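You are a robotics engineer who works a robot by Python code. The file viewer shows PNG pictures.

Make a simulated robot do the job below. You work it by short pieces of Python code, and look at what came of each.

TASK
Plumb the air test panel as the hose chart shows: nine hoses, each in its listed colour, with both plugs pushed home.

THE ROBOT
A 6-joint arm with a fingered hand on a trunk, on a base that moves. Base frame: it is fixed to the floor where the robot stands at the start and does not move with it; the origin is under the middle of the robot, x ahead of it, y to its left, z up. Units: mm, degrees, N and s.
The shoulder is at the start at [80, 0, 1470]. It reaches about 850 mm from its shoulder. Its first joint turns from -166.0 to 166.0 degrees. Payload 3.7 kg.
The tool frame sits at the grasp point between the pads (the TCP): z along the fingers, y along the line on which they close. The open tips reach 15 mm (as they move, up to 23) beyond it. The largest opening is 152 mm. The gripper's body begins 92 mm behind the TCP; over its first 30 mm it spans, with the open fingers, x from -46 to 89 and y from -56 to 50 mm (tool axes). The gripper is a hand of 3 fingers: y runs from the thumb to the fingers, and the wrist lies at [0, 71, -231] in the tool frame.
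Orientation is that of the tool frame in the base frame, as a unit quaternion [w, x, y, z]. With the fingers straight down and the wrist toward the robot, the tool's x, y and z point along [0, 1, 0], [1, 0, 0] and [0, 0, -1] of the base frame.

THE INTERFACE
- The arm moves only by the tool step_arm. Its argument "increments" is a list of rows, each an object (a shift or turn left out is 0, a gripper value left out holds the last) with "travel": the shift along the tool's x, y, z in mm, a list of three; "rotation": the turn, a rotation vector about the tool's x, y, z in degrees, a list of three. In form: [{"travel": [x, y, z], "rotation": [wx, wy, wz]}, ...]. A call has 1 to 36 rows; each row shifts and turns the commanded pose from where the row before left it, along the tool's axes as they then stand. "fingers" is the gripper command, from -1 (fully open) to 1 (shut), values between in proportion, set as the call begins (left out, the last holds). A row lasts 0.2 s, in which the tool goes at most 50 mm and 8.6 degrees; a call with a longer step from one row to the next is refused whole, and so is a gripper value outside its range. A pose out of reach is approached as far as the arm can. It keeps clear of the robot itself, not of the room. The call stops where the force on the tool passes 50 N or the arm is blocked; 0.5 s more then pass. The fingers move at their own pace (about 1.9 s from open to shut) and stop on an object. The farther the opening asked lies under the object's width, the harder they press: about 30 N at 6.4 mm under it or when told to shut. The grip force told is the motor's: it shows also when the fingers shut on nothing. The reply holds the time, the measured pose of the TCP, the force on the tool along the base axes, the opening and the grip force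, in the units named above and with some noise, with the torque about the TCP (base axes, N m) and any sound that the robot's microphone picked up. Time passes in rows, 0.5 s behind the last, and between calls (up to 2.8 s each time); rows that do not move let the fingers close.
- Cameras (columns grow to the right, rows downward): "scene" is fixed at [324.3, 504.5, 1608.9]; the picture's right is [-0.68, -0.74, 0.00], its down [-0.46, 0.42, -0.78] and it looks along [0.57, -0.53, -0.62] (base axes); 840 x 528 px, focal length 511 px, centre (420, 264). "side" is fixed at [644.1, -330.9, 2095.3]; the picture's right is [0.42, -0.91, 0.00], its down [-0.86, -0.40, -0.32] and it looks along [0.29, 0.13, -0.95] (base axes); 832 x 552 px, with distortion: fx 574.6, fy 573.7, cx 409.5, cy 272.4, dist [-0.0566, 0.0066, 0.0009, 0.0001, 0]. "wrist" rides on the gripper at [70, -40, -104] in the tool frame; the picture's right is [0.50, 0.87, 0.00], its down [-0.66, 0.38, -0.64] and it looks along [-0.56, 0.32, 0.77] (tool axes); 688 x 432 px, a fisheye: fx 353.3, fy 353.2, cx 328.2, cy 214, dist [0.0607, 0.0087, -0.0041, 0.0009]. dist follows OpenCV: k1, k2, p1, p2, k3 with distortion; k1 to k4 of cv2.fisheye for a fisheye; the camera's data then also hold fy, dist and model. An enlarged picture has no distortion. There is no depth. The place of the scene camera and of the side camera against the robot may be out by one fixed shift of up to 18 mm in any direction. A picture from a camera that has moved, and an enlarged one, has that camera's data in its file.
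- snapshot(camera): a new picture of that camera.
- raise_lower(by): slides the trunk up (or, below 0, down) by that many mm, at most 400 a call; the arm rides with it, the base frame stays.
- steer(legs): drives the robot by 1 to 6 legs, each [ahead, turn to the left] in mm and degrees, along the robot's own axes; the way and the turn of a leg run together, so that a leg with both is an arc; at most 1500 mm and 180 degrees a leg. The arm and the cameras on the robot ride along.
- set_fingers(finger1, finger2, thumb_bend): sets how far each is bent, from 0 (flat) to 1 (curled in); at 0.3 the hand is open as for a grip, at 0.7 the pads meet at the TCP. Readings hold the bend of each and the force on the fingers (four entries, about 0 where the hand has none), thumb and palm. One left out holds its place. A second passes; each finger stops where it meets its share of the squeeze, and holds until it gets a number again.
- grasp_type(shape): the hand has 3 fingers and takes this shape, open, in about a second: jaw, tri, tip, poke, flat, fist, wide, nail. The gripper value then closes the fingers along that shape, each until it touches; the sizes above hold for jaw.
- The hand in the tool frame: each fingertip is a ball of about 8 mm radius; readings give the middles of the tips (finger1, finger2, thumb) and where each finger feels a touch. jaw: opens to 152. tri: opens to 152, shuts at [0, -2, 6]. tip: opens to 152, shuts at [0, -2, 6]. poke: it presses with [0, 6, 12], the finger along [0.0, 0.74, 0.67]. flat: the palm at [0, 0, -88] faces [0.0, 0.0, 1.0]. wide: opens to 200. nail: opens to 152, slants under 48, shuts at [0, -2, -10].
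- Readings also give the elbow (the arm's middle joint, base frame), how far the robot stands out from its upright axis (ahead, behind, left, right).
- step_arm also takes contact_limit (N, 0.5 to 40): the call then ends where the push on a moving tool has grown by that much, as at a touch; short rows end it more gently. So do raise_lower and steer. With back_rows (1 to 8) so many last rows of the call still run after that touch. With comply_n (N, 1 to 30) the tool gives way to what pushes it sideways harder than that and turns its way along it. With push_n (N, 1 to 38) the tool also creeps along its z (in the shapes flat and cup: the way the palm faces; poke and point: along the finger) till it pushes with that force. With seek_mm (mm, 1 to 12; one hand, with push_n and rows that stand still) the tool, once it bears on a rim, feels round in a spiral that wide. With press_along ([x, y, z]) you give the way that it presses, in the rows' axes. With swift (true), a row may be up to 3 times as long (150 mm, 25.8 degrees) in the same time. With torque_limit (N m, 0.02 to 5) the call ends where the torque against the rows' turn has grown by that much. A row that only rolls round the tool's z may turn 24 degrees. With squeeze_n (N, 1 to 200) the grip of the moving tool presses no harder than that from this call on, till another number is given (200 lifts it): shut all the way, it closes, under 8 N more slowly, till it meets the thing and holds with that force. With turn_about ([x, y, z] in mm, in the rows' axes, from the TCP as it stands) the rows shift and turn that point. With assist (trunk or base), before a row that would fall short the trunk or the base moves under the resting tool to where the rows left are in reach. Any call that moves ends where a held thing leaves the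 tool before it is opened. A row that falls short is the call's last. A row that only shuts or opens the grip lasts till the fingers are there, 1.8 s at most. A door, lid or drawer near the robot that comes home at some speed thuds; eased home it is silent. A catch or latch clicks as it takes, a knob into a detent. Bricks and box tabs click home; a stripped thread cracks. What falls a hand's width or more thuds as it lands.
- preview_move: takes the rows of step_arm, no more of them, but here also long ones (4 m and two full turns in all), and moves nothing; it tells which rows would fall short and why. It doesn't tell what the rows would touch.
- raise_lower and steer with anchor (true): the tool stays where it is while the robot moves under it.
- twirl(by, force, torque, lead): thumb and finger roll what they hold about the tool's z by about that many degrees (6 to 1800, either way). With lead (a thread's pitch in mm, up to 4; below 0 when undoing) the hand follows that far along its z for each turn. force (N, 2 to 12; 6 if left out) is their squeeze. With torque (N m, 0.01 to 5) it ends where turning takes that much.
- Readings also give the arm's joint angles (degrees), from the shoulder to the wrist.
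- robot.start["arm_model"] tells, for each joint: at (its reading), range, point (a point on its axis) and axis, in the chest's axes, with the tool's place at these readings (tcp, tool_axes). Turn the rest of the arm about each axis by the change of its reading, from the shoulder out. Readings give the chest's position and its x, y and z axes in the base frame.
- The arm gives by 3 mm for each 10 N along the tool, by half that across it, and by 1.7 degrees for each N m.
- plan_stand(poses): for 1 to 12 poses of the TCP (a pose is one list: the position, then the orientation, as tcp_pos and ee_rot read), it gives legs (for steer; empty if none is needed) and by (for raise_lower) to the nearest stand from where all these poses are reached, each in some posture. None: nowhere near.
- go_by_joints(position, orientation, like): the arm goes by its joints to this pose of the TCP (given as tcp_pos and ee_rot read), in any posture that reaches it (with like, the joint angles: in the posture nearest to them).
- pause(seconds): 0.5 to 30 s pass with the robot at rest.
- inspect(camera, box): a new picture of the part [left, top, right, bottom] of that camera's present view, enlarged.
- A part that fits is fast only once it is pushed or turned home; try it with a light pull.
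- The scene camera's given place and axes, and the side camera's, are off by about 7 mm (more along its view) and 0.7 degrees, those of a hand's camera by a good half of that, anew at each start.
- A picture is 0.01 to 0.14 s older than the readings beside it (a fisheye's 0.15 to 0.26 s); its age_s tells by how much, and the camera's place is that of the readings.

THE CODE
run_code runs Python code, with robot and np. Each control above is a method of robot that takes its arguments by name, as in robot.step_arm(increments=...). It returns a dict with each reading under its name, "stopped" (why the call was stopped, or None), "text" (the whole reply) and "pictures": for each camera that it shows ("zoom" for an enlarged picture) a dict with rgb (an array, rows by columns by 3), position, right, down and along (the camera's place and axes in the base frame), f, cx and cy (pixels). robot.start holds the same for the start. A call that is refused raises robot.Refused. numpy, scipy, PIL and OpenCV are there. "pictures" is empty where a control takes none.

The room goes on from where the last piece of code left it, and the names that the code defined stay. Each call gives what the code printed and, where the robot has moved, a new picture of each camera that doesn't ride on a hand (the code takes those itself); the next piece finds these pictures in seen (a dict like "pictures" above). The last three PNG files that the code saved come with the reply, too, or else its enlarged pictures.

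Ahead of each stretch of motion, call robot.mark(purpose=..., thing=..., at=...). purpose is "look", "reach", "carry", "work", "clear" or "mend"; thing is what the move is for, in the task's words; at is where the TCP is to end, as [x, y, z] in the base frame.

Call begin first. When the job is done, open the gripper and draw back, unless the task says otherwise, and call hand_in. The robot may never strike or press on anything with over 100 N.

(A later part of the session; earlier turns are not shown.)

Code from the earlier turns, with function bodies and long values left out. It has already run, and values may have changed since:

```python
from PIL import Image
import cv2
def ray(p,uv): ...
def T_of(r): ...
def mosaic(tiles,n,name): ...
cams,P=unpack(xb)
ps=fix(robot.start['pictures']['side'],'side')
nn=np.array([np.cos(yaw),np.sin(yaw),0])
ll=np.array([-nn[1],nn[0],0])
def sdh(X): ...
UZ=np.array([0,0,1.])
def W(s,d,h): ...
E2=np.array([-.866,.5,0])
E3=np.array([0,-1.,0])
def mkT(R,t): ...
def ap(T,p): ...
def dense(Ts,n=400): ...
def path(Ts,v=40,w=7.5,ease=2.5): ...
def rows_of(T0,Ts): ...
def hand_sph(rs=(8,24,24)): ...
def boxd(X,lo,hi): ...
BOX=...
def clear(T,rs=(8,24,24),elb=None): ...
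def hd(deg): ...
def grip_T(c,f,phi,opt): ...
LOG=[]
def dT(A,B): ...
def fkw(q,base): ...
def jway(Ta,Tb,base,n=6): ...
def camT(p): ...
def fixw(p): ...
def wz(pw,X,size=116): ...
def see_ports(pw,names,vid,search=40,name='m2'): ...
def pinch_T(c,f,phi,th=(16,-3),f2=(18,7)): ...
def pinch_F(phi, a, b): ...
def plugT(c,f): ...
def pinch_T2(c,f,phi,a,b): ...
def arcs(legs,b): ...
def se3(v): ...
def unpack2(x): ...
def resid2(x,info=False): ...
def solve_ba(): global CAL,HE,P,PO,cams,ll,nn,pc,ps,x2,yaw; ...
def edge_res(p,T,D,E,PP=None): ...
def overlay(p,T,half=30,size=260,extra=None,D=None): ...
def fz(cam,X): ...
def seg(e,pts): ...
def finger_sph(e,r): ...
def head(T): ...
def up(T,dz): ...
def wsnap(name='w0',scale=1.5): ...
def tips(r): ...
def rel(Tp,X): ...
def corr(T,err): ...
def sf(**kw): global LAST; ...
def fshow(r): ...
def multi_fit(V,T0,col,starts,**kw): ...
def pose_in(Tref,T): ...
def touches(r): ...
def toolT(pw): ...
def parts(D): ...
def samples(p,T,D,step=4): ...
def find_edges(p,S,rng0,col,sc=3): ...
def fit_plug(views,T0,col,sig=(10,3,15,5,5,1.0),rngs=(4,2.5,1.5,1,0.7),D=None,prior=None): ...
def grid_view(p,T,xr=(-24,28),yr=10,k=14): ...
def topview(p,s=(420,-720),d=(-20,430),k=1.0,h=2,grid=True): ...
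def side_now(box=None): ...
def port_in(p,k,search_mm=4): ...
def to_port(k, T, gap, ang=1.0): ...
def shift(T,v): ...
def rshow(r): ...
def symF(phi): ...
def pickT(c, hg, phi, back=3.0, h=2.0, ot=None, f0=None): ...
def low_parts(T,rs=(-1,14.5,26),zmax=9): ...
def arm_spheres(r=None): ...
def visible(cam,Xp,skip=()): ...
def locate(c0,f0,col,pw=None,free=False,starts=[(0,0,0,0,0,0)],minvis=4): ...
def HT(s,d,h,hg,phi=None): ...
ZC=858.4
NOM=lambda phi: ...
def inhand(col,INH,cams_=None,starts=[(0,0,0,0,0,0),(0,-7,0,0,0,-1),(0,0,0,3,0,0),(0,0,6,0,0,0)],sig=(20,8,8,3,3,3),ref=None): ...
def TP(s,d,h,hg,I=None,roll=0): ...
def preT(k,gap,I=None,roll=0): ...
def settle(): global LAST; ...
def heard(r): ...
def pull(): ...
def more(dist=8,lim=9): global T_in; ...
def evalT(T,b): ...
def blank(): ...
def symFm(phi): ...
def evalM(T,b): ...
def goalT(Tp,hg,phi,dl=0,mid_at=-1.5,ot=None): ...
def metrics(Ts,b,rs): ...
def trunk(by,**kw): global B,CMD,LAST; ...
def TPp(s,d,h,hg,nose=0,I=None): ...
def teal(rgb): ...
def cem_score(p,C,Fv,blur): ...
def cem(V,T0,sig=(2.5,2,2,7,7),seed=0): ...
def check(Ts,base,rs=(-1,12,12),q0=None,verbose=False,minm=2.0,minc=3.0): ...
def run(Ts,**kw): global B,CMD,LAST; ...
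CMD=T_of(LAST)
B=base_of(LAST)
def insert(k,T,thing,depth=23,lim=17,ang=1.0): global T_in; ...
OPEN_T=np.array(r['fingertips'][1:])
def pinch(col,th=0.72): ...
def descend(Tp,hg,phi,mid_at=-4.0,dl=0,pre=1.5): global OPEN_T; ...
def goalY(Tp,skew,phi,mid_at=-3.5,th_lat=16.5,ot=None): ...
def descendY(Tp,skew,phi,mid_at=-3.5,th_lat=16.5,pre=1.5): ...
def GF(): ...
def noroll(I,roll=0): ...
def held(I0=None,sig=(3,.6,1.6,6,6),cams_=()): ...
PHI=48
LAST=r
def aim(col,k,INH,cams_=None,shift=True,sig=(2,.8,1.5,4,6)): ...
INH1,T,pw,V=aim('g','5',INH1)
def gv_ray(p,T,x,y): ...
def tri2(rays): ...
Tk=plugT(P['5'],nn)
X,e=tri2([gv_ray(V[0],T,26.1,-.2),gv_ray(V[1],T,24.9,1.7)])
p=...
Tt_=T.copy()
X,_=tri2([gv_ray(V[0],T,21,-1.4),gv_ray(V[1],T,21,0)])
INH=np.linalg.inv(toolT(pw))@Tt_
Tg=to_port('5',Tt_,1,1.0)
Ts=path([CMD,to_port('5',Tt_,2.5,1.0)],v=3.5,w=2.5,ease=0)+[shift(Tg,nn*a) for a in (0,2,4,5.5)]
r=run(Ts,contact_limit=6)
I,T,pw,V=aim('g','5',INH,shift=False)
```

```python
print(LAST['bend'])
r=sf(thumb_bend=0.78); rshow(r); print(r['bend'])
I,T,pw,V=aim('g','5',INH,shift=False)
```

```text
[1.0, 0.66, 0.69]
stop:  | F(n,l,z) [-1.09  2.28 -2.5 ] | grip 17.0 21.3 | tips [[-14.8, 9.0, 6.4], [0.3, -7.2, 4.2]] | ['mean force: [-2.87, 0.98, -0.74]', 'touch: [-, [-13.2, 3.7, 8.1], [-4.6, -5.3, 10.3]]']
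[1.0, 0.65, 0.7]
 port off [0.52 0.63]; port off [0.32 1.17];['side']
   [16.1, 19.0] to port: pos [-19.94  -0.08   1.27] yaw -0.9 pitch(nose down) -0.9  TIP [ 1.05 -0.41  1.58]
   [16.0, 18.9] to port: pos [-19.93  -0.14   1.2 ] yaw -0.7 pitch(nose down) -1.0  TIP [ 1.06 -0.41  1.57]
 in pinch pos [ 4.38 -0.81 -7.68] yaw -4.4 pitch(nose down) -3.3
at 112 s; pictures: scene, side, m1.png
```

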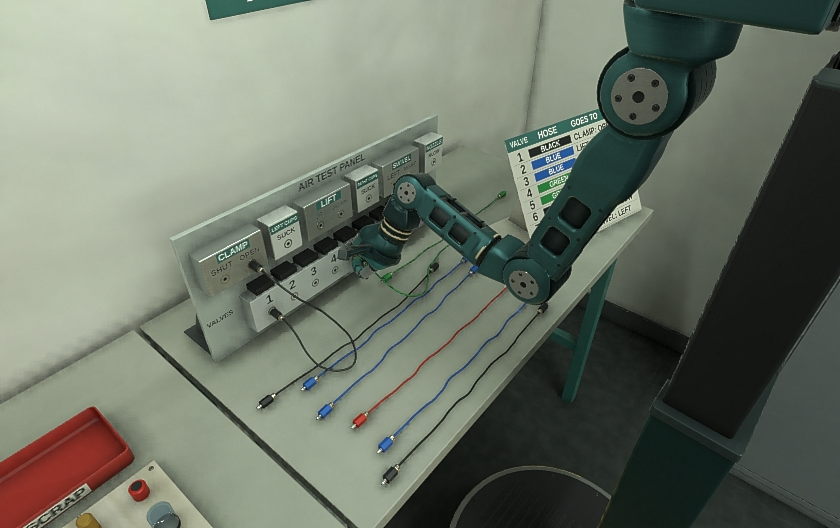

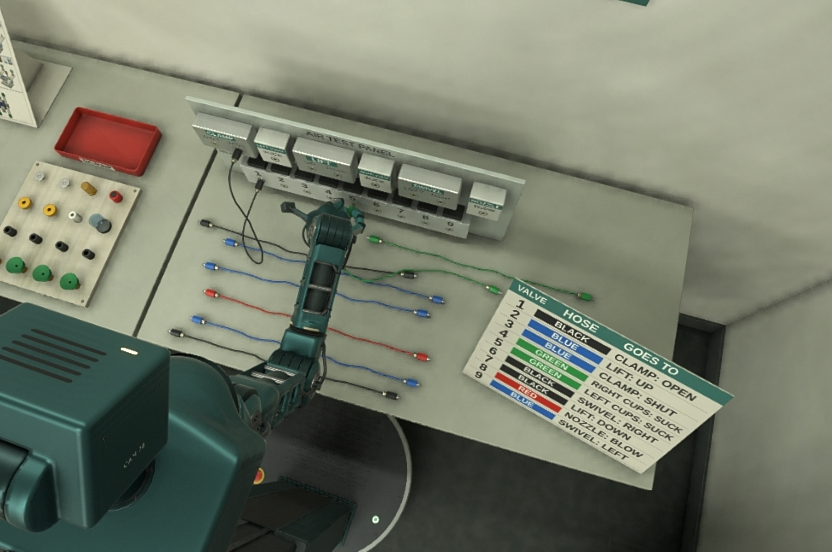

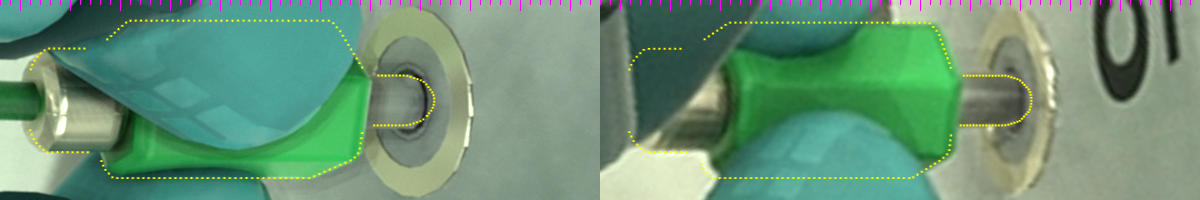

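```python
print(sdh(T_of(LAST)[:3,3]))
ok=more(14,13); print(ok, sdh(T_of(LAST)[:3,3]))
I,T,pw,V=aim('g','5',INH,shift=False)
```

```text
[ 7.1  22.84 88.9 ]
stop:  | F(n,l,z) [-10.26   2.46  -0.9 ] | grip 16.7 22.0 | tips [[-14.8, 9.0, 6.4], [0.4, -7.0, 2.9]] | ['touch: [-, [-13.4, 4.3, 7.4], [-5.6, -6.5, 9.4]]', 'heard: snap']
went 8.1
True [ 5.76 14.75 88.3 ]
 port off [2.84 0.06]; port off [ 2.57 -0.95];['side']
   [10.2, 11.8] to port: pos [-11.43   0.46   0.51] yaw -0.2 pitch(nose down) -0.9 TIP [9.57 0.39 0.83]
   [10.5, 11.7] to port: pos [-11.89   0.7    0.73] yaw 1.3 pitch(nose down) -2.4 TIP [9.08 1.19 1.6 ]
 in pinch pos [ 3.74 -0.67 -7.79] yaw -4.0 pitch(nose down) -5.3
at 114 s; pictures: scene, side, m1.png
```

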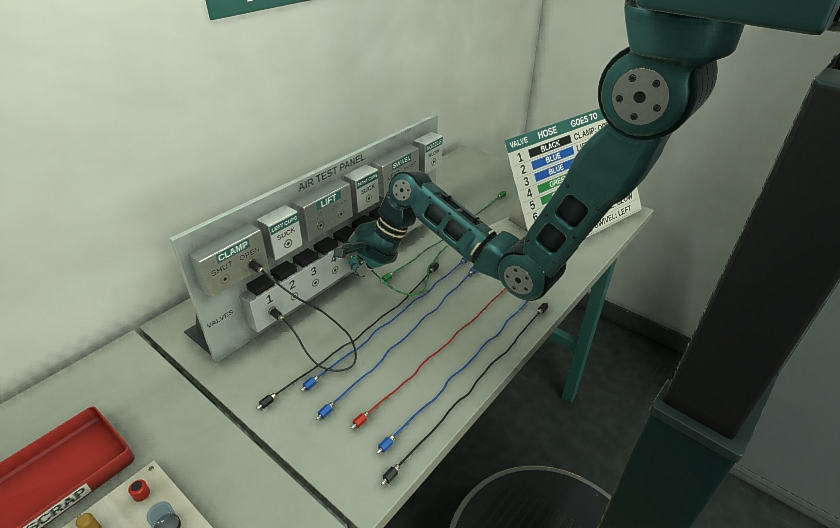

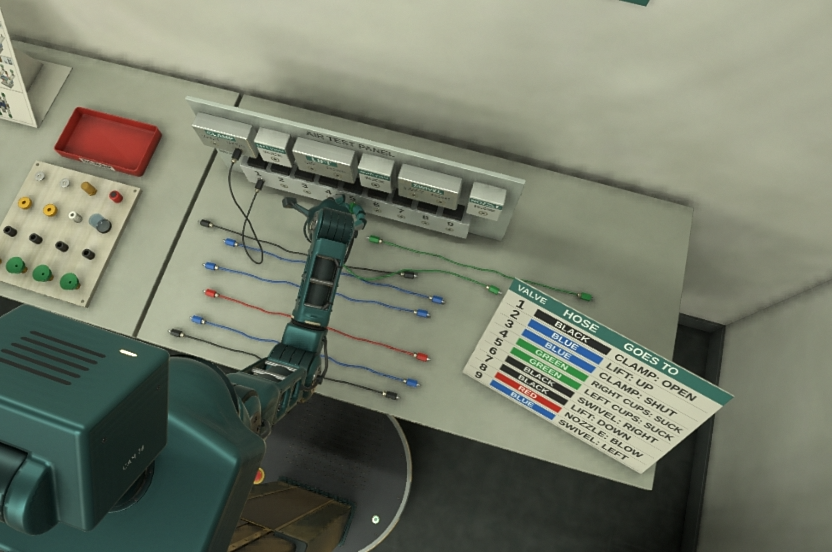

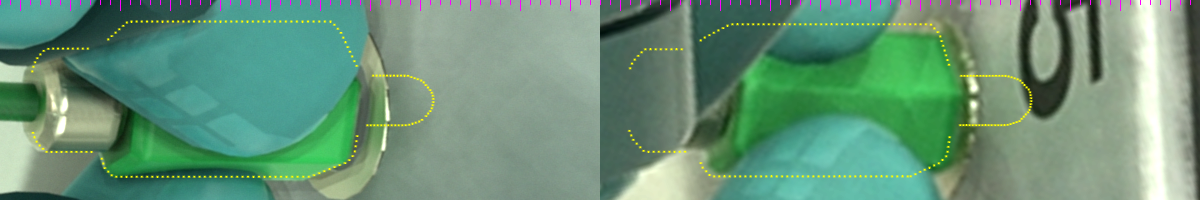

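```python
robot.mark(purpose='work',thing='light pull on the green plug in valve 5',at=[float(a) for a in T_of(LAST)[:3,3]])
ok=pull(); print(ok)
p=side_now([400,230,620,360]); im=topview(p,s=(-100,-620),d=(-20,260),k=2); Image.fromarray(im).save('t0.png')
o,d=ray(ps,(492,290)); 
Tp,tiles=locate(W(-345,85,7),hd(-100),'g',starts=[(0,0,0,0,0,0),(0,0,0,5,0,0),(0,0,0,-5,0,0),(0,0,0,0,5,0),(0,0,0,0,-5,0)])
mosaic(tiles,3,'m1')
```

```text
pull 4.1 N, moved -1.5 []
True
plug at [-350.8    85.2     6.89] heading -99.2 roll,pitch [7.86 0.42] ['side'] [101] [0.05]
at 115 s; pictures: scene, side, t0.png, m1.png
```

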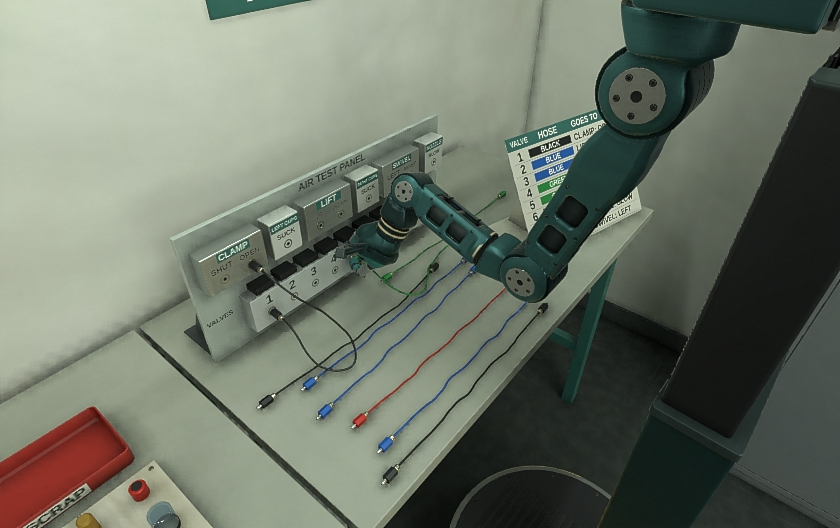

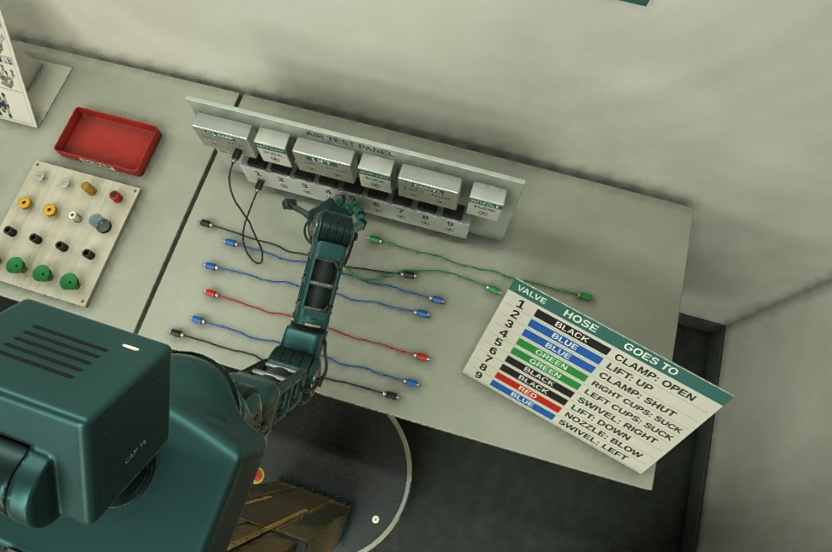

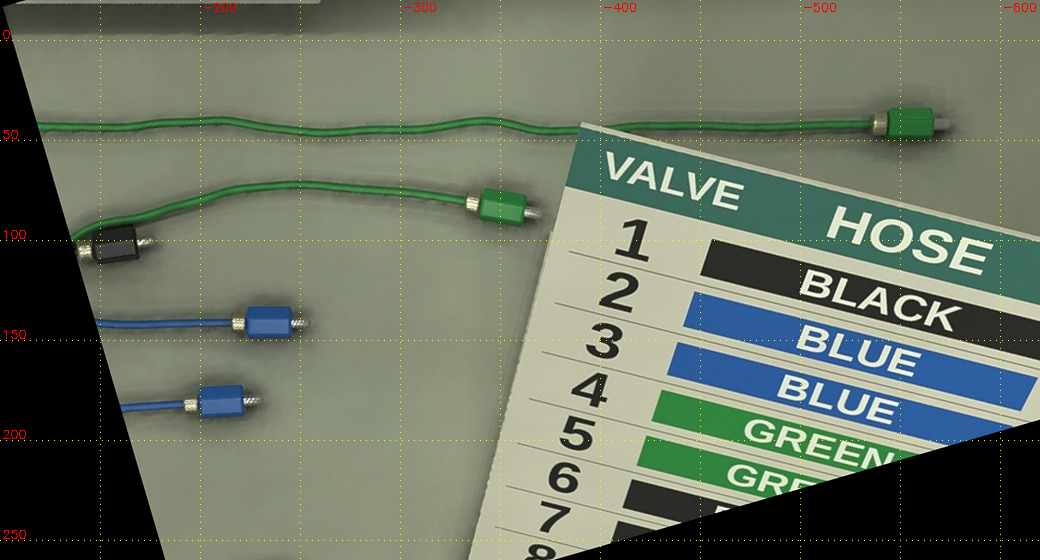

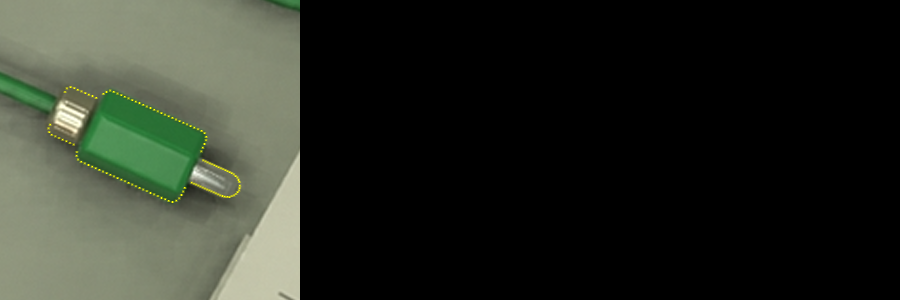

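```python
print(B,OPEN_T)
OT0=np.array([E2*17+UZ*4.8,E3*17+UZ*4.8])
print(E2,E3,BOX)
for cz in(1380,1407,1440):
  for phi in(44,48):
    print(cz,phi,[(hg,evalT(goalT(Tp,hg,phi,mid_at=-3,ot=OT0),(B[0],B[1],B[2],cz))) for hg in(-100,-90,-80,-70,-60)])
for cz in(1380,1407,1440,1470): print(cz,evalT(preT('LCUP',5),(B[0],B[1],B[2],cz)),evalT(preT('LCUP',-15),(B[0],B[1],B[2],cz)))
blank()
```

```text
(496.9, -109.5, np.float64(5.687218973762803), 1407.2) [[-11.    6.    6.3]
 [  0.6 -25.1   0.1]]
[-0.87  0.5   0.  ] [ 0. -1.  0.] {'manif': ([-260, -40, 46], [260, 0, 121]), 'solen': ([-245, -40, 121], [245, -4, 140]), 'upper': ([-315, -40, 180], [325, 0, 256]), 'plate': ([-340, -50, 0], [340, -39, 292]), 'table': ([-766, -250, -40], [900, 409, 0])}
1380 44 [(-100, (46, (22.9, 'palm'), 'manif')), (-90, (58, (22.3, 'cam'), 'manif')), (-80, (56, (17.2, 'cam'), 'manif')), (-70, (53, (19.7, 'cam'), 'manif')), (-60, (47, (28.5, 'cam'), 'manif'))]
1380 48 [(-100, (43, (16.9, 'cam'), 'manif')), (-90, (59, (14.2, 'cam'), 'manif')), (-80, (60, (11.9, 'cam'), 'manif')), (-70, (57, (18.6, 'cam'), 'manif')), (-60, (52, (30.9, 'cam'), 'manif'))]
1407 44 [(-100, (44, (22.9, 'palm'), 'manif')), (-90, (61, (22.3, 'cam'), 'manif')), (-80, (62, (17.2, 'cam'), 'manif')), (-70, (58, (19.7, 'cam'), 'manif')), (-60, (53, (28.5, 'cam'), 'manif'))]
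1407 48 [(-100, (41, (16.9, 'cam'), 'manif')), (-90, (58, (14.2, 'cam'), 'manif')), (-80, (66, (11.9, 'cam'), 'manif')), (-70, (63, (18.6, 'cam'), 'manif')), (-60, (58, (30.9, 'cam'), 'manif'))]
1440 44 [(-100, (42, (22.9, 'palm'), 'manif')), (-90, (58, (22.3, 'cam'), 'manif')), (-80, (62, (17.2, 'cam'), 'manif')), (-70, (65, (19.7, 'cam'), 'manif')), (-60, (60, (28.5, 'cam'), 'manif'))]
1440 48 [(-100, (36, (16.9, 'cam'), 'manif')), (-90, (56, (14.2, 'cam'), 'manif')), (-80, (62, (11.9, 'cam'), 'manif')), (-70, (65, (18.6, 'cam'), 'manif')), (-60, (65, (30.9, 'cam'), 'manif'))]
1380 (2, (22.5, 'f2'), 'upper') (4, (2.5, 'f2'), 'upper')
1407 (7, (22.5, 'f2'), 'upper') (9, (2.5, 'f2'), 'upper')
1440 (13, (22.5, 'f2'), 'upper') (15, (2.5, 'f2'), 'upper')
1470 (19, (22.5, 'f2'), 'upper') (20, (2.5, 'f2'), 'upper')
at 115 s; pictures: none.png
```

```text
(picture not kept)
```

```python
def hand_sdh():
    T=T_of(LAST)@symF(PHI); return sdh(T[:3,3]),head(T)
print(hand_sdh())
for phi in(42,44,46,48):
    PHI_=PHI; 
    print(phi,[evalT(HT(157,27,205,0,phi),(B[0],B[1],B[2],cz)) for cz in(1407,1440)],[evalT(HT(-58,27,205,0,phi),(B[0],B[1],B[2],cz)) for cz in(1407,1440,1470)])
Tg=goalT(Tp,-95,45,mid_at=-3,ot=OT0)
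C=CMD.copy()
wp=[C,shift(C,-nn*14+UZ*22),HT(-50,75,135,-20,47),HT(-230,105,110,-70,45),up(Tg,50),up(Tg,24)]
Ts=path(wp,v=42,w=7.5)
print(check(Ts,B,(-1,17,17)))
blank()
```

```text
(array([ 3.89, 17.85, 80.55]), np.float64(7.933892109004672))
42 [(13, (18.0, 'f2'), 'upper'), (19, (18.0, 'f2'), 'upper')] [(-1, (18.0, 'f2'), 'upper'), (3, (18.0, 'f2'), 'upper'), (8, (18.0, 'f2'), 'upper')]
44 [(15, (18.0, 'f2'), 'upper'), (21, (18.0, 'f2'), 'upper')] [(0, (18.0, 'f2'), 'upper'), (5, (18.0, 'f2'), 'upper'), (9, (18.0, 'f2'), 'upper')]
46 [(17, (18.0, 'f2'), 'upper'), (23, (18.0, 'f2'), 'upper')] [(2, (18.0, 'f2'), 'upper'), (7, (18.0, 'f2'), 'upper'), (11, (18.0, 'f2'), 'upper')]
48 [(19, (17.9, 'f2'), 'upper'), (25, (17.9, 'f2'), 'upper')] [(3, (17.9, 'f2'), 'upper'), (9, (17.9, 'f2'), 'upper'), (13, (17.9, 'f2'), 'upper')]
NOT OK rows 19 margin (14.5, 1, [-3.0, 10.0, 107.0, 25.0, -100.0, 45.0]) jump 12.4 {'manif': (16.4, 'f2', 0), 'solen': (24.9, 'f1', 0), 'upper': (-10.1, 'cam', 16)}
False
at 115 s; pictures: none.png
```

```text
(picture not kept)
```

```python
for dz in(0,10,20,24,30): print(dz,sdh(ap(up(Tg,dz),[70,-40,-114])),{k:v for k,v in clear(up(Tg,dz),(-1,17,17)).items() if v[0]<40})
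wp=[C,shift(C,-nn*14+UZ*22),HT(-50,85,130,-20,47),HT(-215,125,90,-70,45),HT(-320,100,42,-91,45),up(Tg,20)]
Ts=path(wp,v=42,w=7.5)
print(check(Ts,B,(-1,17,17)))
for T_ in Ts: print(sdh((T_@symF(45))[:3,3]),min((v,k) for k,v in clear(T_,(-1,17,17)).items()))
blank()
```

```text
0 [-304.78   11.34  128.84] {'manif': (21.8, 'cam'), 'solen': (35.4, 'cam'), 'upper': (30.4, 'cam'), 'plate': (28.3, 'cam'), 'table': (1.3, 'f2')}
10 [-304.78   11.34  138.84] {'manif': (24.2, 'cam'), 'solen': (35.4, 'cam'), 'upper': (20.7, 'cam'), 'plate': (28.3, 'cam'), 'table': (11.3, 'f2')}
20 [-304.78   11.34  148.84] {'manif': (28.5, 'cam'), 'solen': (35.8, 'cam'), 'upper': (11.2, 'cam'), 'plate': (28.3, 'cam'), 'table': (21.3, 'f2')}
24 [-304.78   11.34  152.84] {'manif': (29.5, 'palm'), 'solen': (35.8, 'palm'), 'upper': (7.4, 'cam'), 'plate': (28.3, 'cam'), 'table': (25.3, 'f2')}
30 [-304.78   11.34  158.84] {'manif': (31.4, 'palm'), 'solen': (36.0, 'palm'), 'upper': (2.0, 'cam'), 'plate': (28.3, 'cam'), 'table': (31.3, 'f2')}
OK rows 18 margin (14.5, 1, [-3.0, 10.0, 107.0, 25.0, -100.0, 45.0]) jump 12.1 {'manif': (16.3, 'f2', 0), 'solen': (24.9, 'f1', 0), 'upper': (10.8, 'cam', 16), 'table': (21.3, 'f2', 17)}
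True
[ 5.45 26.73 88.91] ((16.3, 'f2'), 'manif')
[  3.62  41.79 108.1 ] ((31.6, 'f2'), 'manif')
[ -7.75  56.84 118.32] ((48.4, 'f2'), 'manif')
[-19.48  67.22 123.86] ((60.4, 'f1'), 'upper')
[-32.24  76.15 127.74] ((69.7, 'f1'), 'upper')
[-47.36  84.   129.94] ((78.4, 'f1'), 'upper')
[-67.29  90.82 129.12] ((84.5, 'th'), 'manif')
[-88.89  97.41 126.13] ((85.9, 'cam'), 'upper')
[-111.48  103.67  121.44] ((80.9, 'cam'), 'upper')
[-134.95  109.57  115.39] ((74.8, 'cam'), 'upper')
[-159.57  115.14  108.13] ((67.8, 'cam'), 'upper')
[-186.04  120.37   99.65] ((60.8, 'cam'), 'upper')
[-215.86  125.11   89.71] ((54.5, 'cam'), 'upper')
[-249.46  123.59   75.89] ((44.0, 'cam'), 'upper')
[-285.11  113.31   58.35] ((26.5, 'cam'), 'upper')
[-320.72   99.72   41.7 ] ((13.5, 'cam'), 'upper')
[-341.69   89.1    33.39] ((10.8, 'cam'), 'upper')
[-348.5    85.07   30.81] ((11.2, 'cam'), 'upper')
at 115 s; pictures: none.png
```

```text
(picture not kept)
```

```python
HG=-100
Tg=goalT(Tp,HG,45,mid_at=-3,ot=OT0)
wp=[C,shift(C,-nn*14+UZ*22),HT(-50,85,130,-20,47),HT(-215,125,90,-72,45),HT(-320,102,40,-96,45),up(Tg,18)]
Ts=path(wp,v=42,w=7.5)
assert check(Ts,B,(-1,17,17))
robot.mark(purpose='clear',thing='let go of the green plug in valve 5',at=[float(a) for a in wp[1][:3,3]])
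r=sf(finger2=0.675,thumb_bend=0.58); rshow(r)
robot.mark(purpose='reach',thing='other plug of the green hose of valve 5',at=[float(a) for a in Tg[:3,3]])
PHI=45
r=run(Ts); rshow(r)
pw=wsnap('w0')
Tp,tiles=locate(Tp[:3,3],Tp[:3,0],'g',pw); mosaic(tiles,3,'m1')
print(rel(Tp,tips(LAST))[1:].round(1),LAST['bend'])
```

```text
OK rows 19 margin (14.6, 1, [-3.0, 10.0, 107.0, 25.0, -100.0, 45.0]) jump 12.7 {'manif': (16.2, 'f2', 0), 'solen': (24.8, 'f1', 0), 'upper': (11.3, 'cam', 17), 'plate': (24.9, 'cam', 18), 'table': (19.3, 'f2', 18)}
stop:  | F(n,l,z) [-0.08 -0.59  0.  ] | grip 0.5 0.1 | tips [[-15.4, 8.8, 5.4], [-0.1, -29.0, 3.4]] | ['mean force: [1.66, -1.51, 0.51]', 'touch: [-, [-12.3, 2.3, 7.5], -]']
stop:  | F(n,l,z) [-1.23 -0.13 -0.2 ] | grip 0.0 0.1 | tips [[-11.6, 6.6, 5.9], [-0.3, -25.8, 1.1]] | []
plug at [-350.89   85.24    7.14] heading -98.9 roll,pitch [-15.78  -1.73] [] [91] [0.17]
[[ -0.7 -13.1  16.6]
 [ -7.8  19.7  25.2]] [1.0, 0.67, 0.58]
at 120 s; pictures: scene, side, w0.png, m1.png
```

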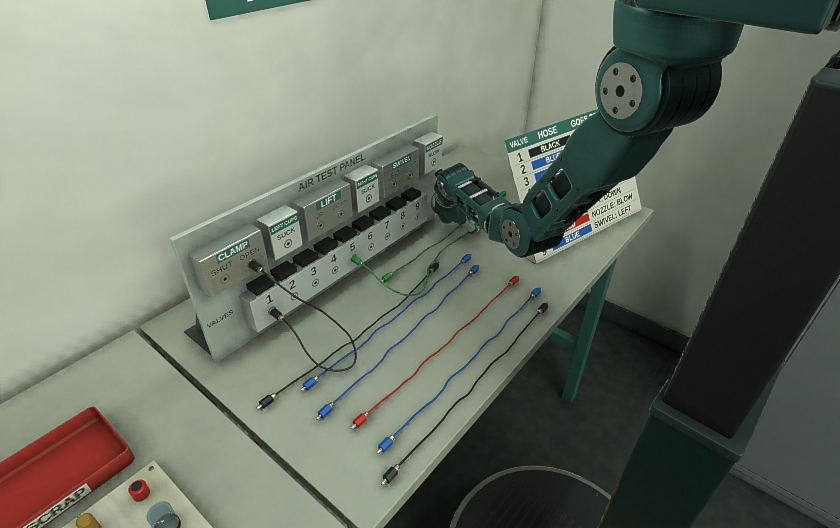

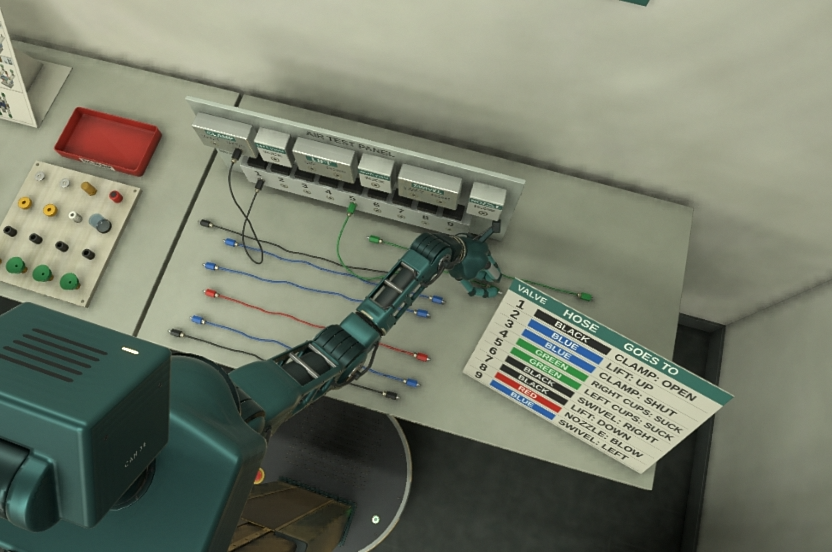

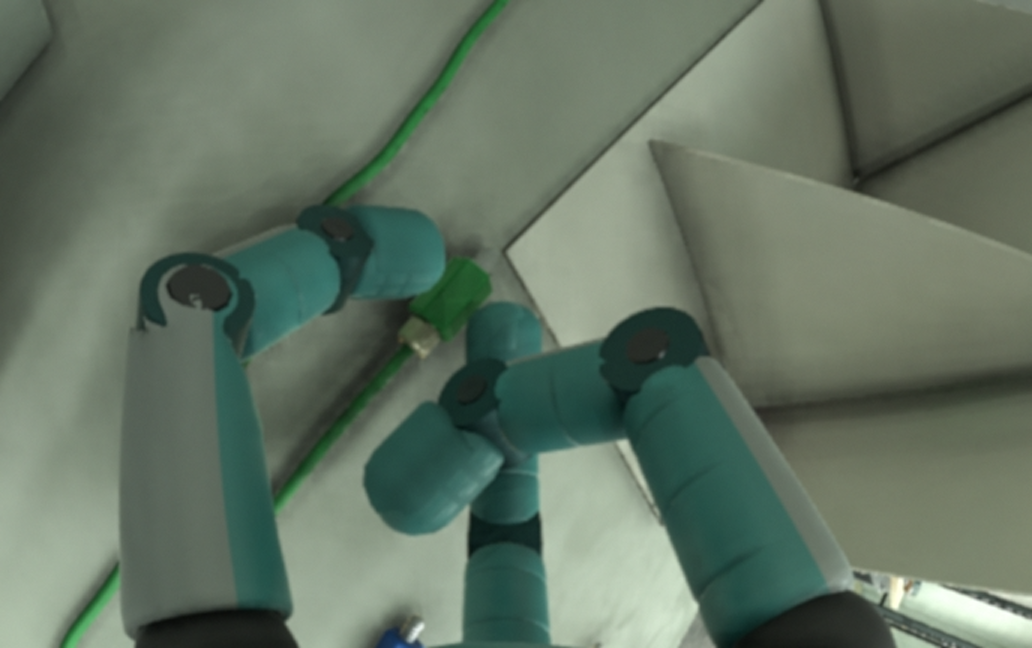

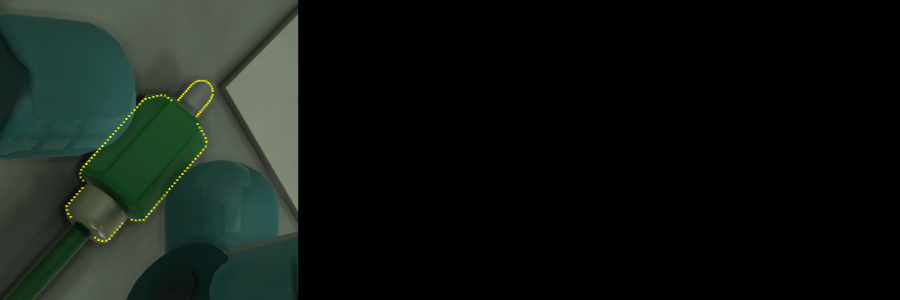

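```python
for i,r in enumerate(LOG):
    f=np.array(r['ft_force']); tp=tips(r)
    print(i,r['time_s'],'F',np.array([f@nn,f@ll,f[2]]).round(1),'bend',r.get('bend'),'g',r['finger forces'][1],r['finger forces'][4],'tips',np.array(r['fingertips'][1:]).round(0).astype(int).tolist(),'z',(tp[1:,2]-ZC).round(1))
blank()
```

```text
0 3.9 F [0.1 0.2 0.1] bend [1.0, 0.57, 0.58] g 0.1 0.0 tips [[-30, 17, 8], [-1, -25, 0]] z [133.2 141.3]
1 13.9 F [0.1 0.5 0.1] bend [1.0, 0.67, 0.58] g 0.0 0.1 tips [[-12, 7, 5], [0, -27, 0]] z [95.9 96.8]
2 18.7 F [-0.8  1.4  2. ] bend [1.0, 0.67, 0.58] g 2.3 0.0 tips [[-12, 7, 5], [0, -27, 0]] z [-0.1  0.8]
3 20.0 F [ 0.2 -0.8  0.1] bend [1.0, 0.69, 0.58] g 0.0 0.0 tips [[-10, 6, 6], [0, -24, -1]] z [0.5 2. ]
4 21.0 F [-0.1  0.   4.2] bend [1.0, 0.69, 0.68] g 24.0 23.3 tips [[-10, 6, 5], [0, -11, 5]] z [4.1 5.5]
5 22.4 F [-0.1 -0.5 -0.3] bend [1.0, 0.69, 0.68] g 21.4 20.9 tips [[-10, 6, 5], [0, -11, 5]] z [28.2 29.6]
6 26.1 F [ 0.4  0.1 -1. ] bend [1.0, 0.69, 0.68] g 20.9 20.4 tips [[-10, 6, 5], [0, -11, 5]] z [75.1 72. ]
7 27.7 F [-0.6  0.3  0. ] bend [1.0, 0.69, 0.68] g 20.8 20.4 tips [[-10, 6, 5], [0, -11, 5]] z [73.6 70.2]
8 30.1 F [-11.5   1.1   1.1] bend [1.0, 0.68, 0.69] g 19.9 22.8 tips [[-10, 6, 5], [0, -11, 4]] z [73.3 71.1]
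9 31.4 F [ 8.   1.4 -2.2] bend [1.0, 0.68, 0.69] g 19.5 21.0 tips [[-10, 6, 6], [-1, -11, 5]] z [73.9 71.5]
10 32.7 F [ 0.1 -0.7 -0.1] bend [1.0, 0.66, 0.58] g 0.6 0.0 tips [[-13, 7, 7], [0, -26, 1]] z [72.8 67.8]
11 36.5 F [ 0.1 -0.3  0.2] bend [1.0, 0.67, 0.58] g 0.0 0.1 tips [[-12, 8, 6], [0, -26, 1]] z [28.3 27.9]
12 39.3 F [-2.  -0.5  7. ] bend [1.0, 0.69, 0.58] g 0.1 0.6 tips [[-10, 6, 6], [0, -26, 1]] z [2.5 0.9]
13 40.1 F [-1.6  1.6  6.3] bend [1.0, 0.7, 0.58] g 0.2 0.2 tips [[-10, 5, 5], [0, -25, 0]] z [2.2 1.5]
14 41.2 F [2.5 2.  7.2] bend [1.0, 0.7, 0.66] g 24.1 22.3 tips [[-9, 5, 4], [0, -14, 4]] z [3.3 2.5]
15 42.7 F [ 0.3 -0.7 -0.3] bend [1.0, 0.69, 0.67] g 21.4 20.7 tips [[-11, 6, 5], [0, -12, 3]] z [48.  49.1]
16 46.4 F [ 0.3 -0.2 -0.5] bend [1.0, 0.69, 0.67] g 21.3 20.9 tips [[-11, 6, 5], [0, -12, 3]] z [199.4 200.7]
17 49.5 F [-10.    0.5  -1.1] bend [1.0, 0.69, 0.67] g 20.2 20.0 tips [[-11, 6, 5], [0, -12, 3]] z [197.5 198.8]
18 50.7 F [-15.1  -0.6   0.3] bend [1.0, 0.68, 0.68] g 20.5 19.4 tips [[-11, 6, 4], [0, -10, 3]] z [198.3 200.1]
19 51.8 F [ 4.2  1.  -1.3] bend [1.0, 0.69, 0.68] g 20.3 22.0 tips [[-11, 6, 4], [0, -10, 3]] z [198.5 200.2]
20 53.1 F [-1.1 -2.   0.8] bend [1.0, 0.68, 0.58] g 2.0 0.0 tips [[-11, 6, 6], [0, -26, 1]] z [197.2 196.9]
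21 54.4 F [-0.5  0.2  0.1] bend [1.0, 0.64, 0.56] g 0.0 0.0 tips [[-16, 9, 7], [0, -29, 1]] z [194.4 196. ]
22 58.8 F [ 0.1 -0.3  0.3] bend [1.0, 0.65, 0.56] g 0.1 0.0 tips [[-16, 9, 7], [0, -29, 1]] z [20.7 22. ]
23 60.3 F [ 0.7 -0.4  2.1] bend [1.0, 0.66, 0.56] g 2.4 0.0 tips [[-14, 8, 6], [0, -27, -1]] z [0.9 2.9]
24 61.4 F [-0.5  0.8  5.9] bend [1.0, 0.68, 0.68] g 18.6 19.6 tips [[-12, 8, 4], [0, -11, 4]] z [4.7 5. ]
25 62.5 F [-0.2  0.8  0.4] bend [1.0, 0.68, 0.69] g 14.7 15.4 tips [[-12, 8, 4], [0, -10, 4]] z [32.2 33.1]
26 63.4 F [-0.2  0.   0. ] bend [1.0, 0.68, 0.69] g 14.7 15.3 tips [[-12, 8, 4], [0, -10, 4]] z [33.  34.2]
27 68.2 F [-0.8 -0.3  0.6] bend [1.0, 0.68, 0.69] g 14.8 14.9 tips [[-12, 8, 4], [0, -10, 4]] z [73.1 73.8]
28 69.8 F [ 0.5 -0.4  0.4] bend [1.0, 0.68, 0.69] g 14.8 14.9 tips [[-12, 8, 4], [0, -10, 4]] z [69.4 70.2]
29 73.3 F [-3.2  1.8  1.5] bend [1.0, 0.68, 0.69] g 15.2 17.8 tips [[-12, 8, 4], [0, -10, 4]] z [71.  71.3]
30 75.2 F [1.1 0.6 5.4] bend [1.0, 0.68, 0.69] g 18.0 16.7 tips [[-12, 8, 4], [0, -10, 4]] z [5.3 5.7]
31 76.5 F [ 0.6 -0.5  3.8] bend [1.0, 0.67, 0.49] g 3.8 0.0 tips [[-12, 8, 6], [0, -36, -4]] z [1.8 3.3]
32 78.6 F [ 0.2  0.8 -0.1] bend [1.0, 0.66, 0.52] g 0.0 0.0 tips [[-14, 8, 6], [0, -30, -4]] z [6.4 7.2]
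33 79.6 F [-0.3 -0.2  4.4] bend [1.0, 0.67, 0.52] g 3.5 0.5 tips [[-13, 7, 6], [0, -30, -4]] z [0.5 1.4]
34 80.9 F [-1.   2.1  7.6] bend [1.0, 0.7, 0.34] g 16.5 18.5 tips [[-8, 4, 5], [-1, -18, 7]] z [5.9 1.1]
35 82.6 F [ 2.1 -1.9  8.2] bend [1.0, 0.74, 0.38] g 1.7 9.5 tips [[-1, 0, 2], [0, -26, 4]] z [11.   0.3]
36 84.7 F [-2.2  0.3  6.6] bend [1.0, 0.65, 0.62] g 7.3 0.3 tips [[-14, 7, 8], [0, -16, -2]] z [0.2 7.3]
37 86.1 F [-0.2 -0.1 -0.2] bend [1.0, 0.67, 0.62] g 0.0 0.1 tips [[-12, 6, 8], [0, -16, -2]] z [ 6.6 12.8]
38 87.2 F [-0.3  0.3 -0.5] bend [1.0, 0.68, 0.58] g 0.0 0.2 tips [[-11, 6, 6], [1, -25, 0]] z [7.9 8. ]
39 89.8 F [-2.  -0.9  5.1] bend [1.0, 0.69, 0.58] g 4.6 1.3 tips [[-9, 5, 6], [0, -23, -2]] z [0.3 1.1]
40 90.8 F [-2.1  1.6  6.8] bend [1.0, 0.69, 0.64] g 12.8 14.7 tips [[-9, 5, 6], [0, -18, 3]] z [2.5 1.6]
41 92.3 F [-0.1 -0.1 -0.7] bend [1.0, 0.71, 0.65] g 8.5 8.1 tips [[-7, 4, 4], [0, -17, 4]] z [16.7 13.8]
42 93.2 F [ 0.  -0.5 -0.4] bend [1.0, 0.69, 0.69] g 13.0 13.0 tips [[-10, 5, 6], [-1, -13, 6]] z [14.2 13. ]
43 94.1 F [-0.  -0.2  0.2] bend [1.0, 0.68, 0.71] g 17.0 18.7 tips [[-10, 5, 6], [0, -10, 7]] z [14.2 14.2]
44 95.6 F [-2.6 -0.4 26.2] bend [1.0, 0.69, 0.71] g 33.9 30.7 tips [[-11, 6, 6], [0, -10, 7]] z [5.2 5.5]
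45 96.5 F [0.9 0.6 2.6] bend [1.0, 0.68, 0.71] g 19.1 19.2 tips [[-11, 6, 6], [0, -10, 7]] z [5.9 6. ]
46 97.9 F [-1.  -0.2  3.9] bend [1.0, 0.62, 0.67] g 3.4 0.1 tips [[-21, 11, 6], [1, -13, 4]] z [0.2 6.8]
47 99.0 F [-0.2  0.5  0.2] bend [1.0, 0.6, 0.67] g 0.1 0.0 tips [[-23, 14, 6], [1, -13, 4]] z [ 3.  10.2]
48 100.8 F [0.5 0.2 0.4] bend [1.0, 0.61, 0.67] g 0.4 0.1 tips [[-21, 14, 5], [0, -11, 1]] z [1.5 2.6]
49 101.8 F [0.7 0.8 1. ] bend [1.0, 0.63, 0.67] g 3.6 3.5 tips [[-16, 10, 7], [0, -10, 1]] z [1.2 2.8]
50 103.7 F [-0.  -1.   1.4] bend [1.0, 0.65, 0.67] g 7.3 8.4 tips [[-15, 8, 6], [0, -11, 0]] z [1.8 3.3]
51 104.6 F [ 0.  -1.4  0.6] bend [1.0, 0.67, 0.66] g 10.1 10.8 tips [[-13, 7, 5], [0, -13, 1]] z [3.9 3.2]
52 105.5 F [ 0.5 -0.7  1.8] bend [1.0, 0.68, 0.66] g 11.2 11.3 tips [[-13, 6, 5], [0, -13, 2]] z [4.1 2.5]
53 106.1 F [ 0.  -2.   9.5] bend [1.0, 0.68, 0.66] g 15.3 14.3 tips [[-13, 6, 5], [0, -13, 1]] z [3.5 2.1]
54 107.0 F [0.  0.1 8.8] bend [1.0, 0.65, 0.69] g 20.9 20.9 tips [[-14, 9, 6], [0, -8, 3]] z [2.5 3.4]
55 108.8 F [-0.4  0.2  1.1] bend [1.0, 0.65, 0.69] g 15.1 16.9 tips [[-14, 9, 6], [0, -8, 3]] z [69.8 69.7]
56 110.9 F [-2.5 -0.1 -0.5] bend [1.0, 0.66, 0.69] g 14.4 17.5 tips [[-14, 7, 6], [0, -8, 3]] z [70.6 71.5]
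57 111.9 F [-1.1  2.3 -2.5] bend [1.0, 0.65, 0.7] g 17.0 21.3 tips [[-15, 9, 6], [0, -7, 4]] z [72.2 72.1]
58 113.7 F [-10.3   2.5  -0.9] bend [1.0, 0.65, 0.7] g 16.7 22.0 tips [[-15, 9, 6], [0, -7, 3]] z [71.6 72.6]
59 114.7 F [ 4.4  2.5 -1.9] bend [1.0, 0.65, 0.7] g 16.7 22.7 tips [[-15, 9, 6], [0, -8, 5]] z [72.3 71.8]
60 116.0 F [-0.1 -0.6  0. ] bend [1.0, 0.66, 0.4] g 0.5 0.1 tips [[-15, 9, 5], [0, -29, 3]] z [73.2 61.4]
61 120.2 F [-1.2 -0.1 -0.2] bend [1.0, 0.67, 0.58] g 0.0 0.1 tips [[-12, 7, 6], [0, -26, 1]] z [16.5 15.7]
at 120 s; pictures: none.png
```

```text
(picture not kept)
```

```python
def flatT(T): return plugT(T[:3,3],hd(head(T)))
Tp=flatT(Tp)
t=descend(Tp,HG,45,mid_at=-4,pre=1.0)
pw=wsnap('w0'); print(LAST['bend'])
```

```text
stop:  | F(n,l,z) [ 0.55 -0.38  0.7 ] | grip 0.1 0.1 | tips [[-11.6, 6.6, 5.9], [-0.3, -25.8, 1.1]] | []
tips at plug [[0.8, -18.9, 4.1], [-6.2, 15.0, 3.3]]
[1.0, 0.67, 0.58]
at 122 s; pictures: scene, side, w0.png
```

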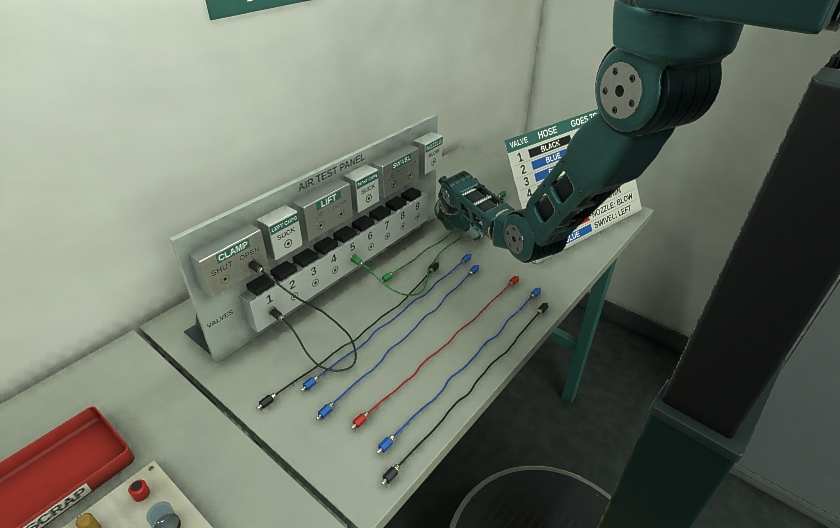

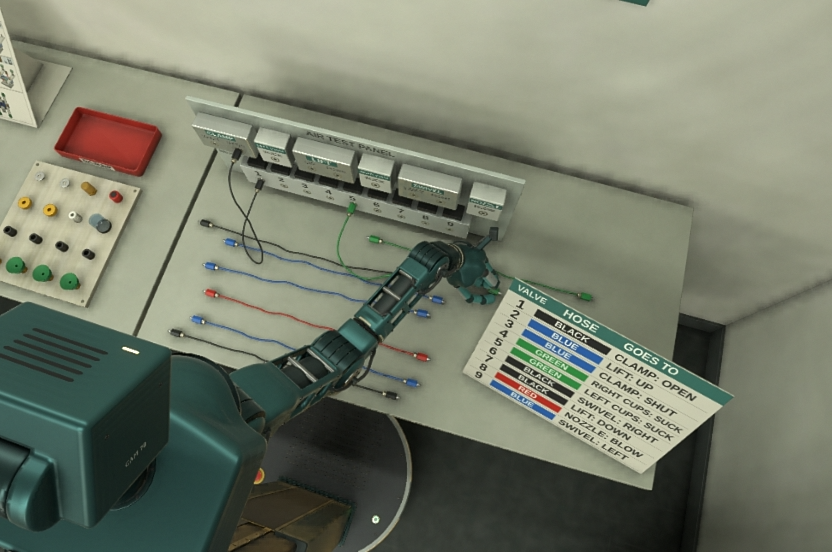

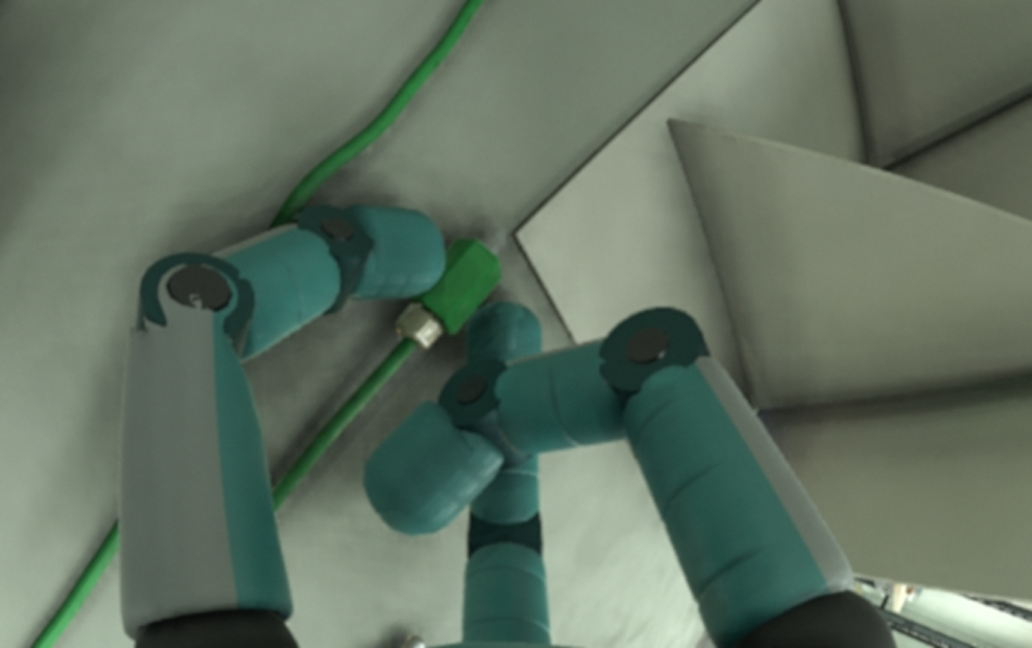

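```python
r=sf(finger2=0.78,thumb_bend=0.66); rshow(r); print(r['bend'],rel(Tp,tips(r))[1:].round(1))
I,T,pw,V=held()
```

```text
stop:  | F(n,l,z) [1.03 0.16 4.9 ] | grip 24.2 23.3 | tips [[-10.8, 6.6, 4.9], [-0.5, -11.0, 3.8]] | ['mean force: [0.17, 0.42, 2.34]', 'touch: [-, [-9.2, 1.8, 8.1], [-4.0, -9.6, 8.6]]']
[1.0, 0.68, 0.68] [[  0.6 -18.3   6.4]
 [  0.3   2.1   7.6]]
held [19.3] pos [ 2.51  1.24 -7.43] yaw -0.0 pitch(nose down) -3.6 | tips [[-2.0, -11.5, 7.6], [-2.0, 9.0, 7.6]] dist 20.4 | at [-350.94   91.91    8.89] -98.4
at 123 s; pictures: scene, side, m1.png
```

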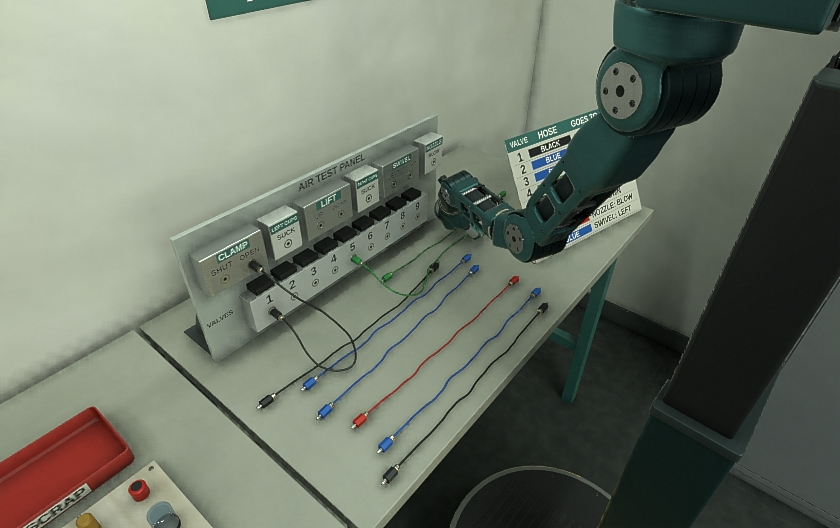

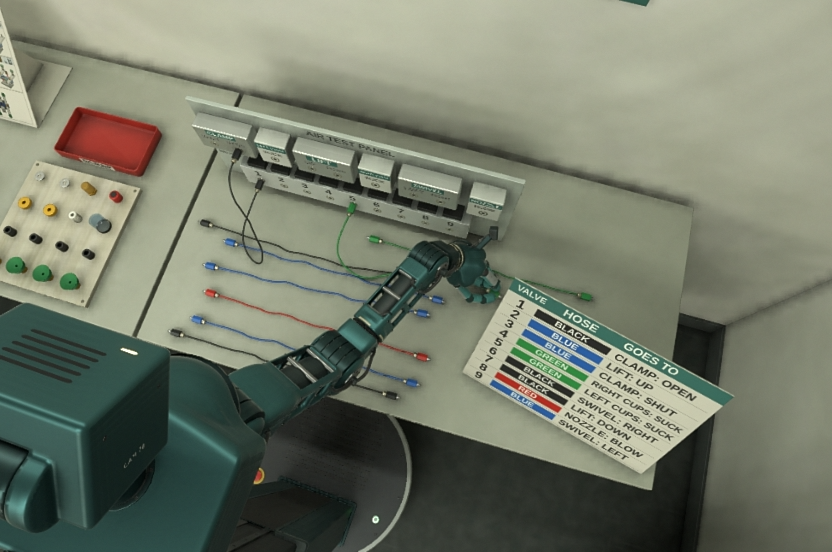

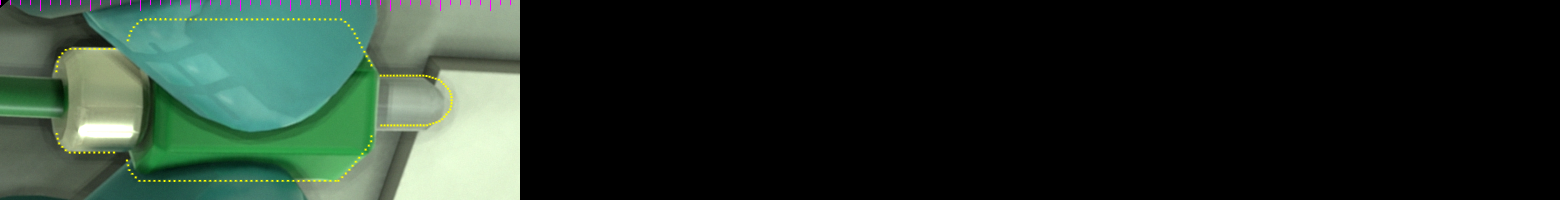

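```python
INH=I.copy()
def carry(k,wps,thing,gap=6,v=42,dry=False):
    s,d,h=sdh(P[k]); Te=preT(k,gap)
    Ts=path([CMD]+wps+[preT(k,gap+16),Te],v=v,w=7.5)
    ok=check(Ts,B,(-1,12,12))
    if dry:
        for T_ in Ts: Tq=T_@noroll(INH); print(sdh(Tq[:3,3]),round(head(Tq)),min((v_,k_) for k_,v_ in clear(T_,(-1,12,12)).items()))
        return Ts
    assert ok
    robot.mark(purpose='carry',thing=thing,at=[float(a) for a in Te[:3,3]])
    r=run(Ts); rshow(r); return r
wps=[shift(CMD,UZ*16-nn*6+ll*3),TP(-305,135,80,-82),TP(-175,120,165,-48),TP(30,80,202,-12)]
Ts=carry('LCUP',wps,'green plug to LEFT CUPS: SUCK',dry=True); blank()
```

```text
OK rows 19 margin (4.3, 12, [-5.0, 10.0, 131.0, 24.0, -111.0, 84.0]) jump 13.8 {'upper': (15.3, 'cam', 1), 'table': (12.2, 'f2', 0)}
[-350.04   96.71   13.98] -98 ((12.2, 'f2'), 'table')
[-343.02  107.41   34.86] -97 ((15.3, 'cam'), 'upper')
[-325.61  125.57   58.32] -90 ((29.8, 'cam'), 'upper')
[-307.93  134.85   76.89] -83 ((43.0, 'cam'), 'upper')
[-285.55  133.62   98.92] -76 ((47.6, 'cam'), 'upper')
[-260.12  131.07  119.54] -68 ((53.0, 'cam'), 'upper')
[-232.16  127.74  138.36] -61 ((59.4, 'cam'), 'upper')
[-201.53  123.71  154.76] -54 ((68.5, 'cam'), 'upper')
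[-167.79  118.95  167.17] -46 ((77.9, 'cam'), 'upper')
[-132.23  113.18  177.23] -39 ((86.6, 'cam'), 'upper')
[-95.01 106.34 186.38] -32 ((94.5, 'cam'), 'upper')
[-55.63  98.46 194.15] -25 ((89.4, 'f1'), 'upper')
[-15.8   90.04 199.58] -18 ((81.7, 'f1'), 'upper')
[ 24.25  81.27 201.96] -13 ((73.5, 'f1'), 'upper')
[ 64.44  72.84 201.79] -8 ((65.2, 'f1'), 'upper')
[104.56  64.18 201.28] -4 ((56.8, 'f1'), 'upper')
[143.89  52.55 200.68] -1 ((45.4, 'f1'), 'upper')
[158.    35.46 200.49] 0 ((28.7, 'f2'), 'upper')
[157.51  27.27 200.49] 0 ((20.5, 'f2'), 'upper')
at 123 s; pictures: none.png
```

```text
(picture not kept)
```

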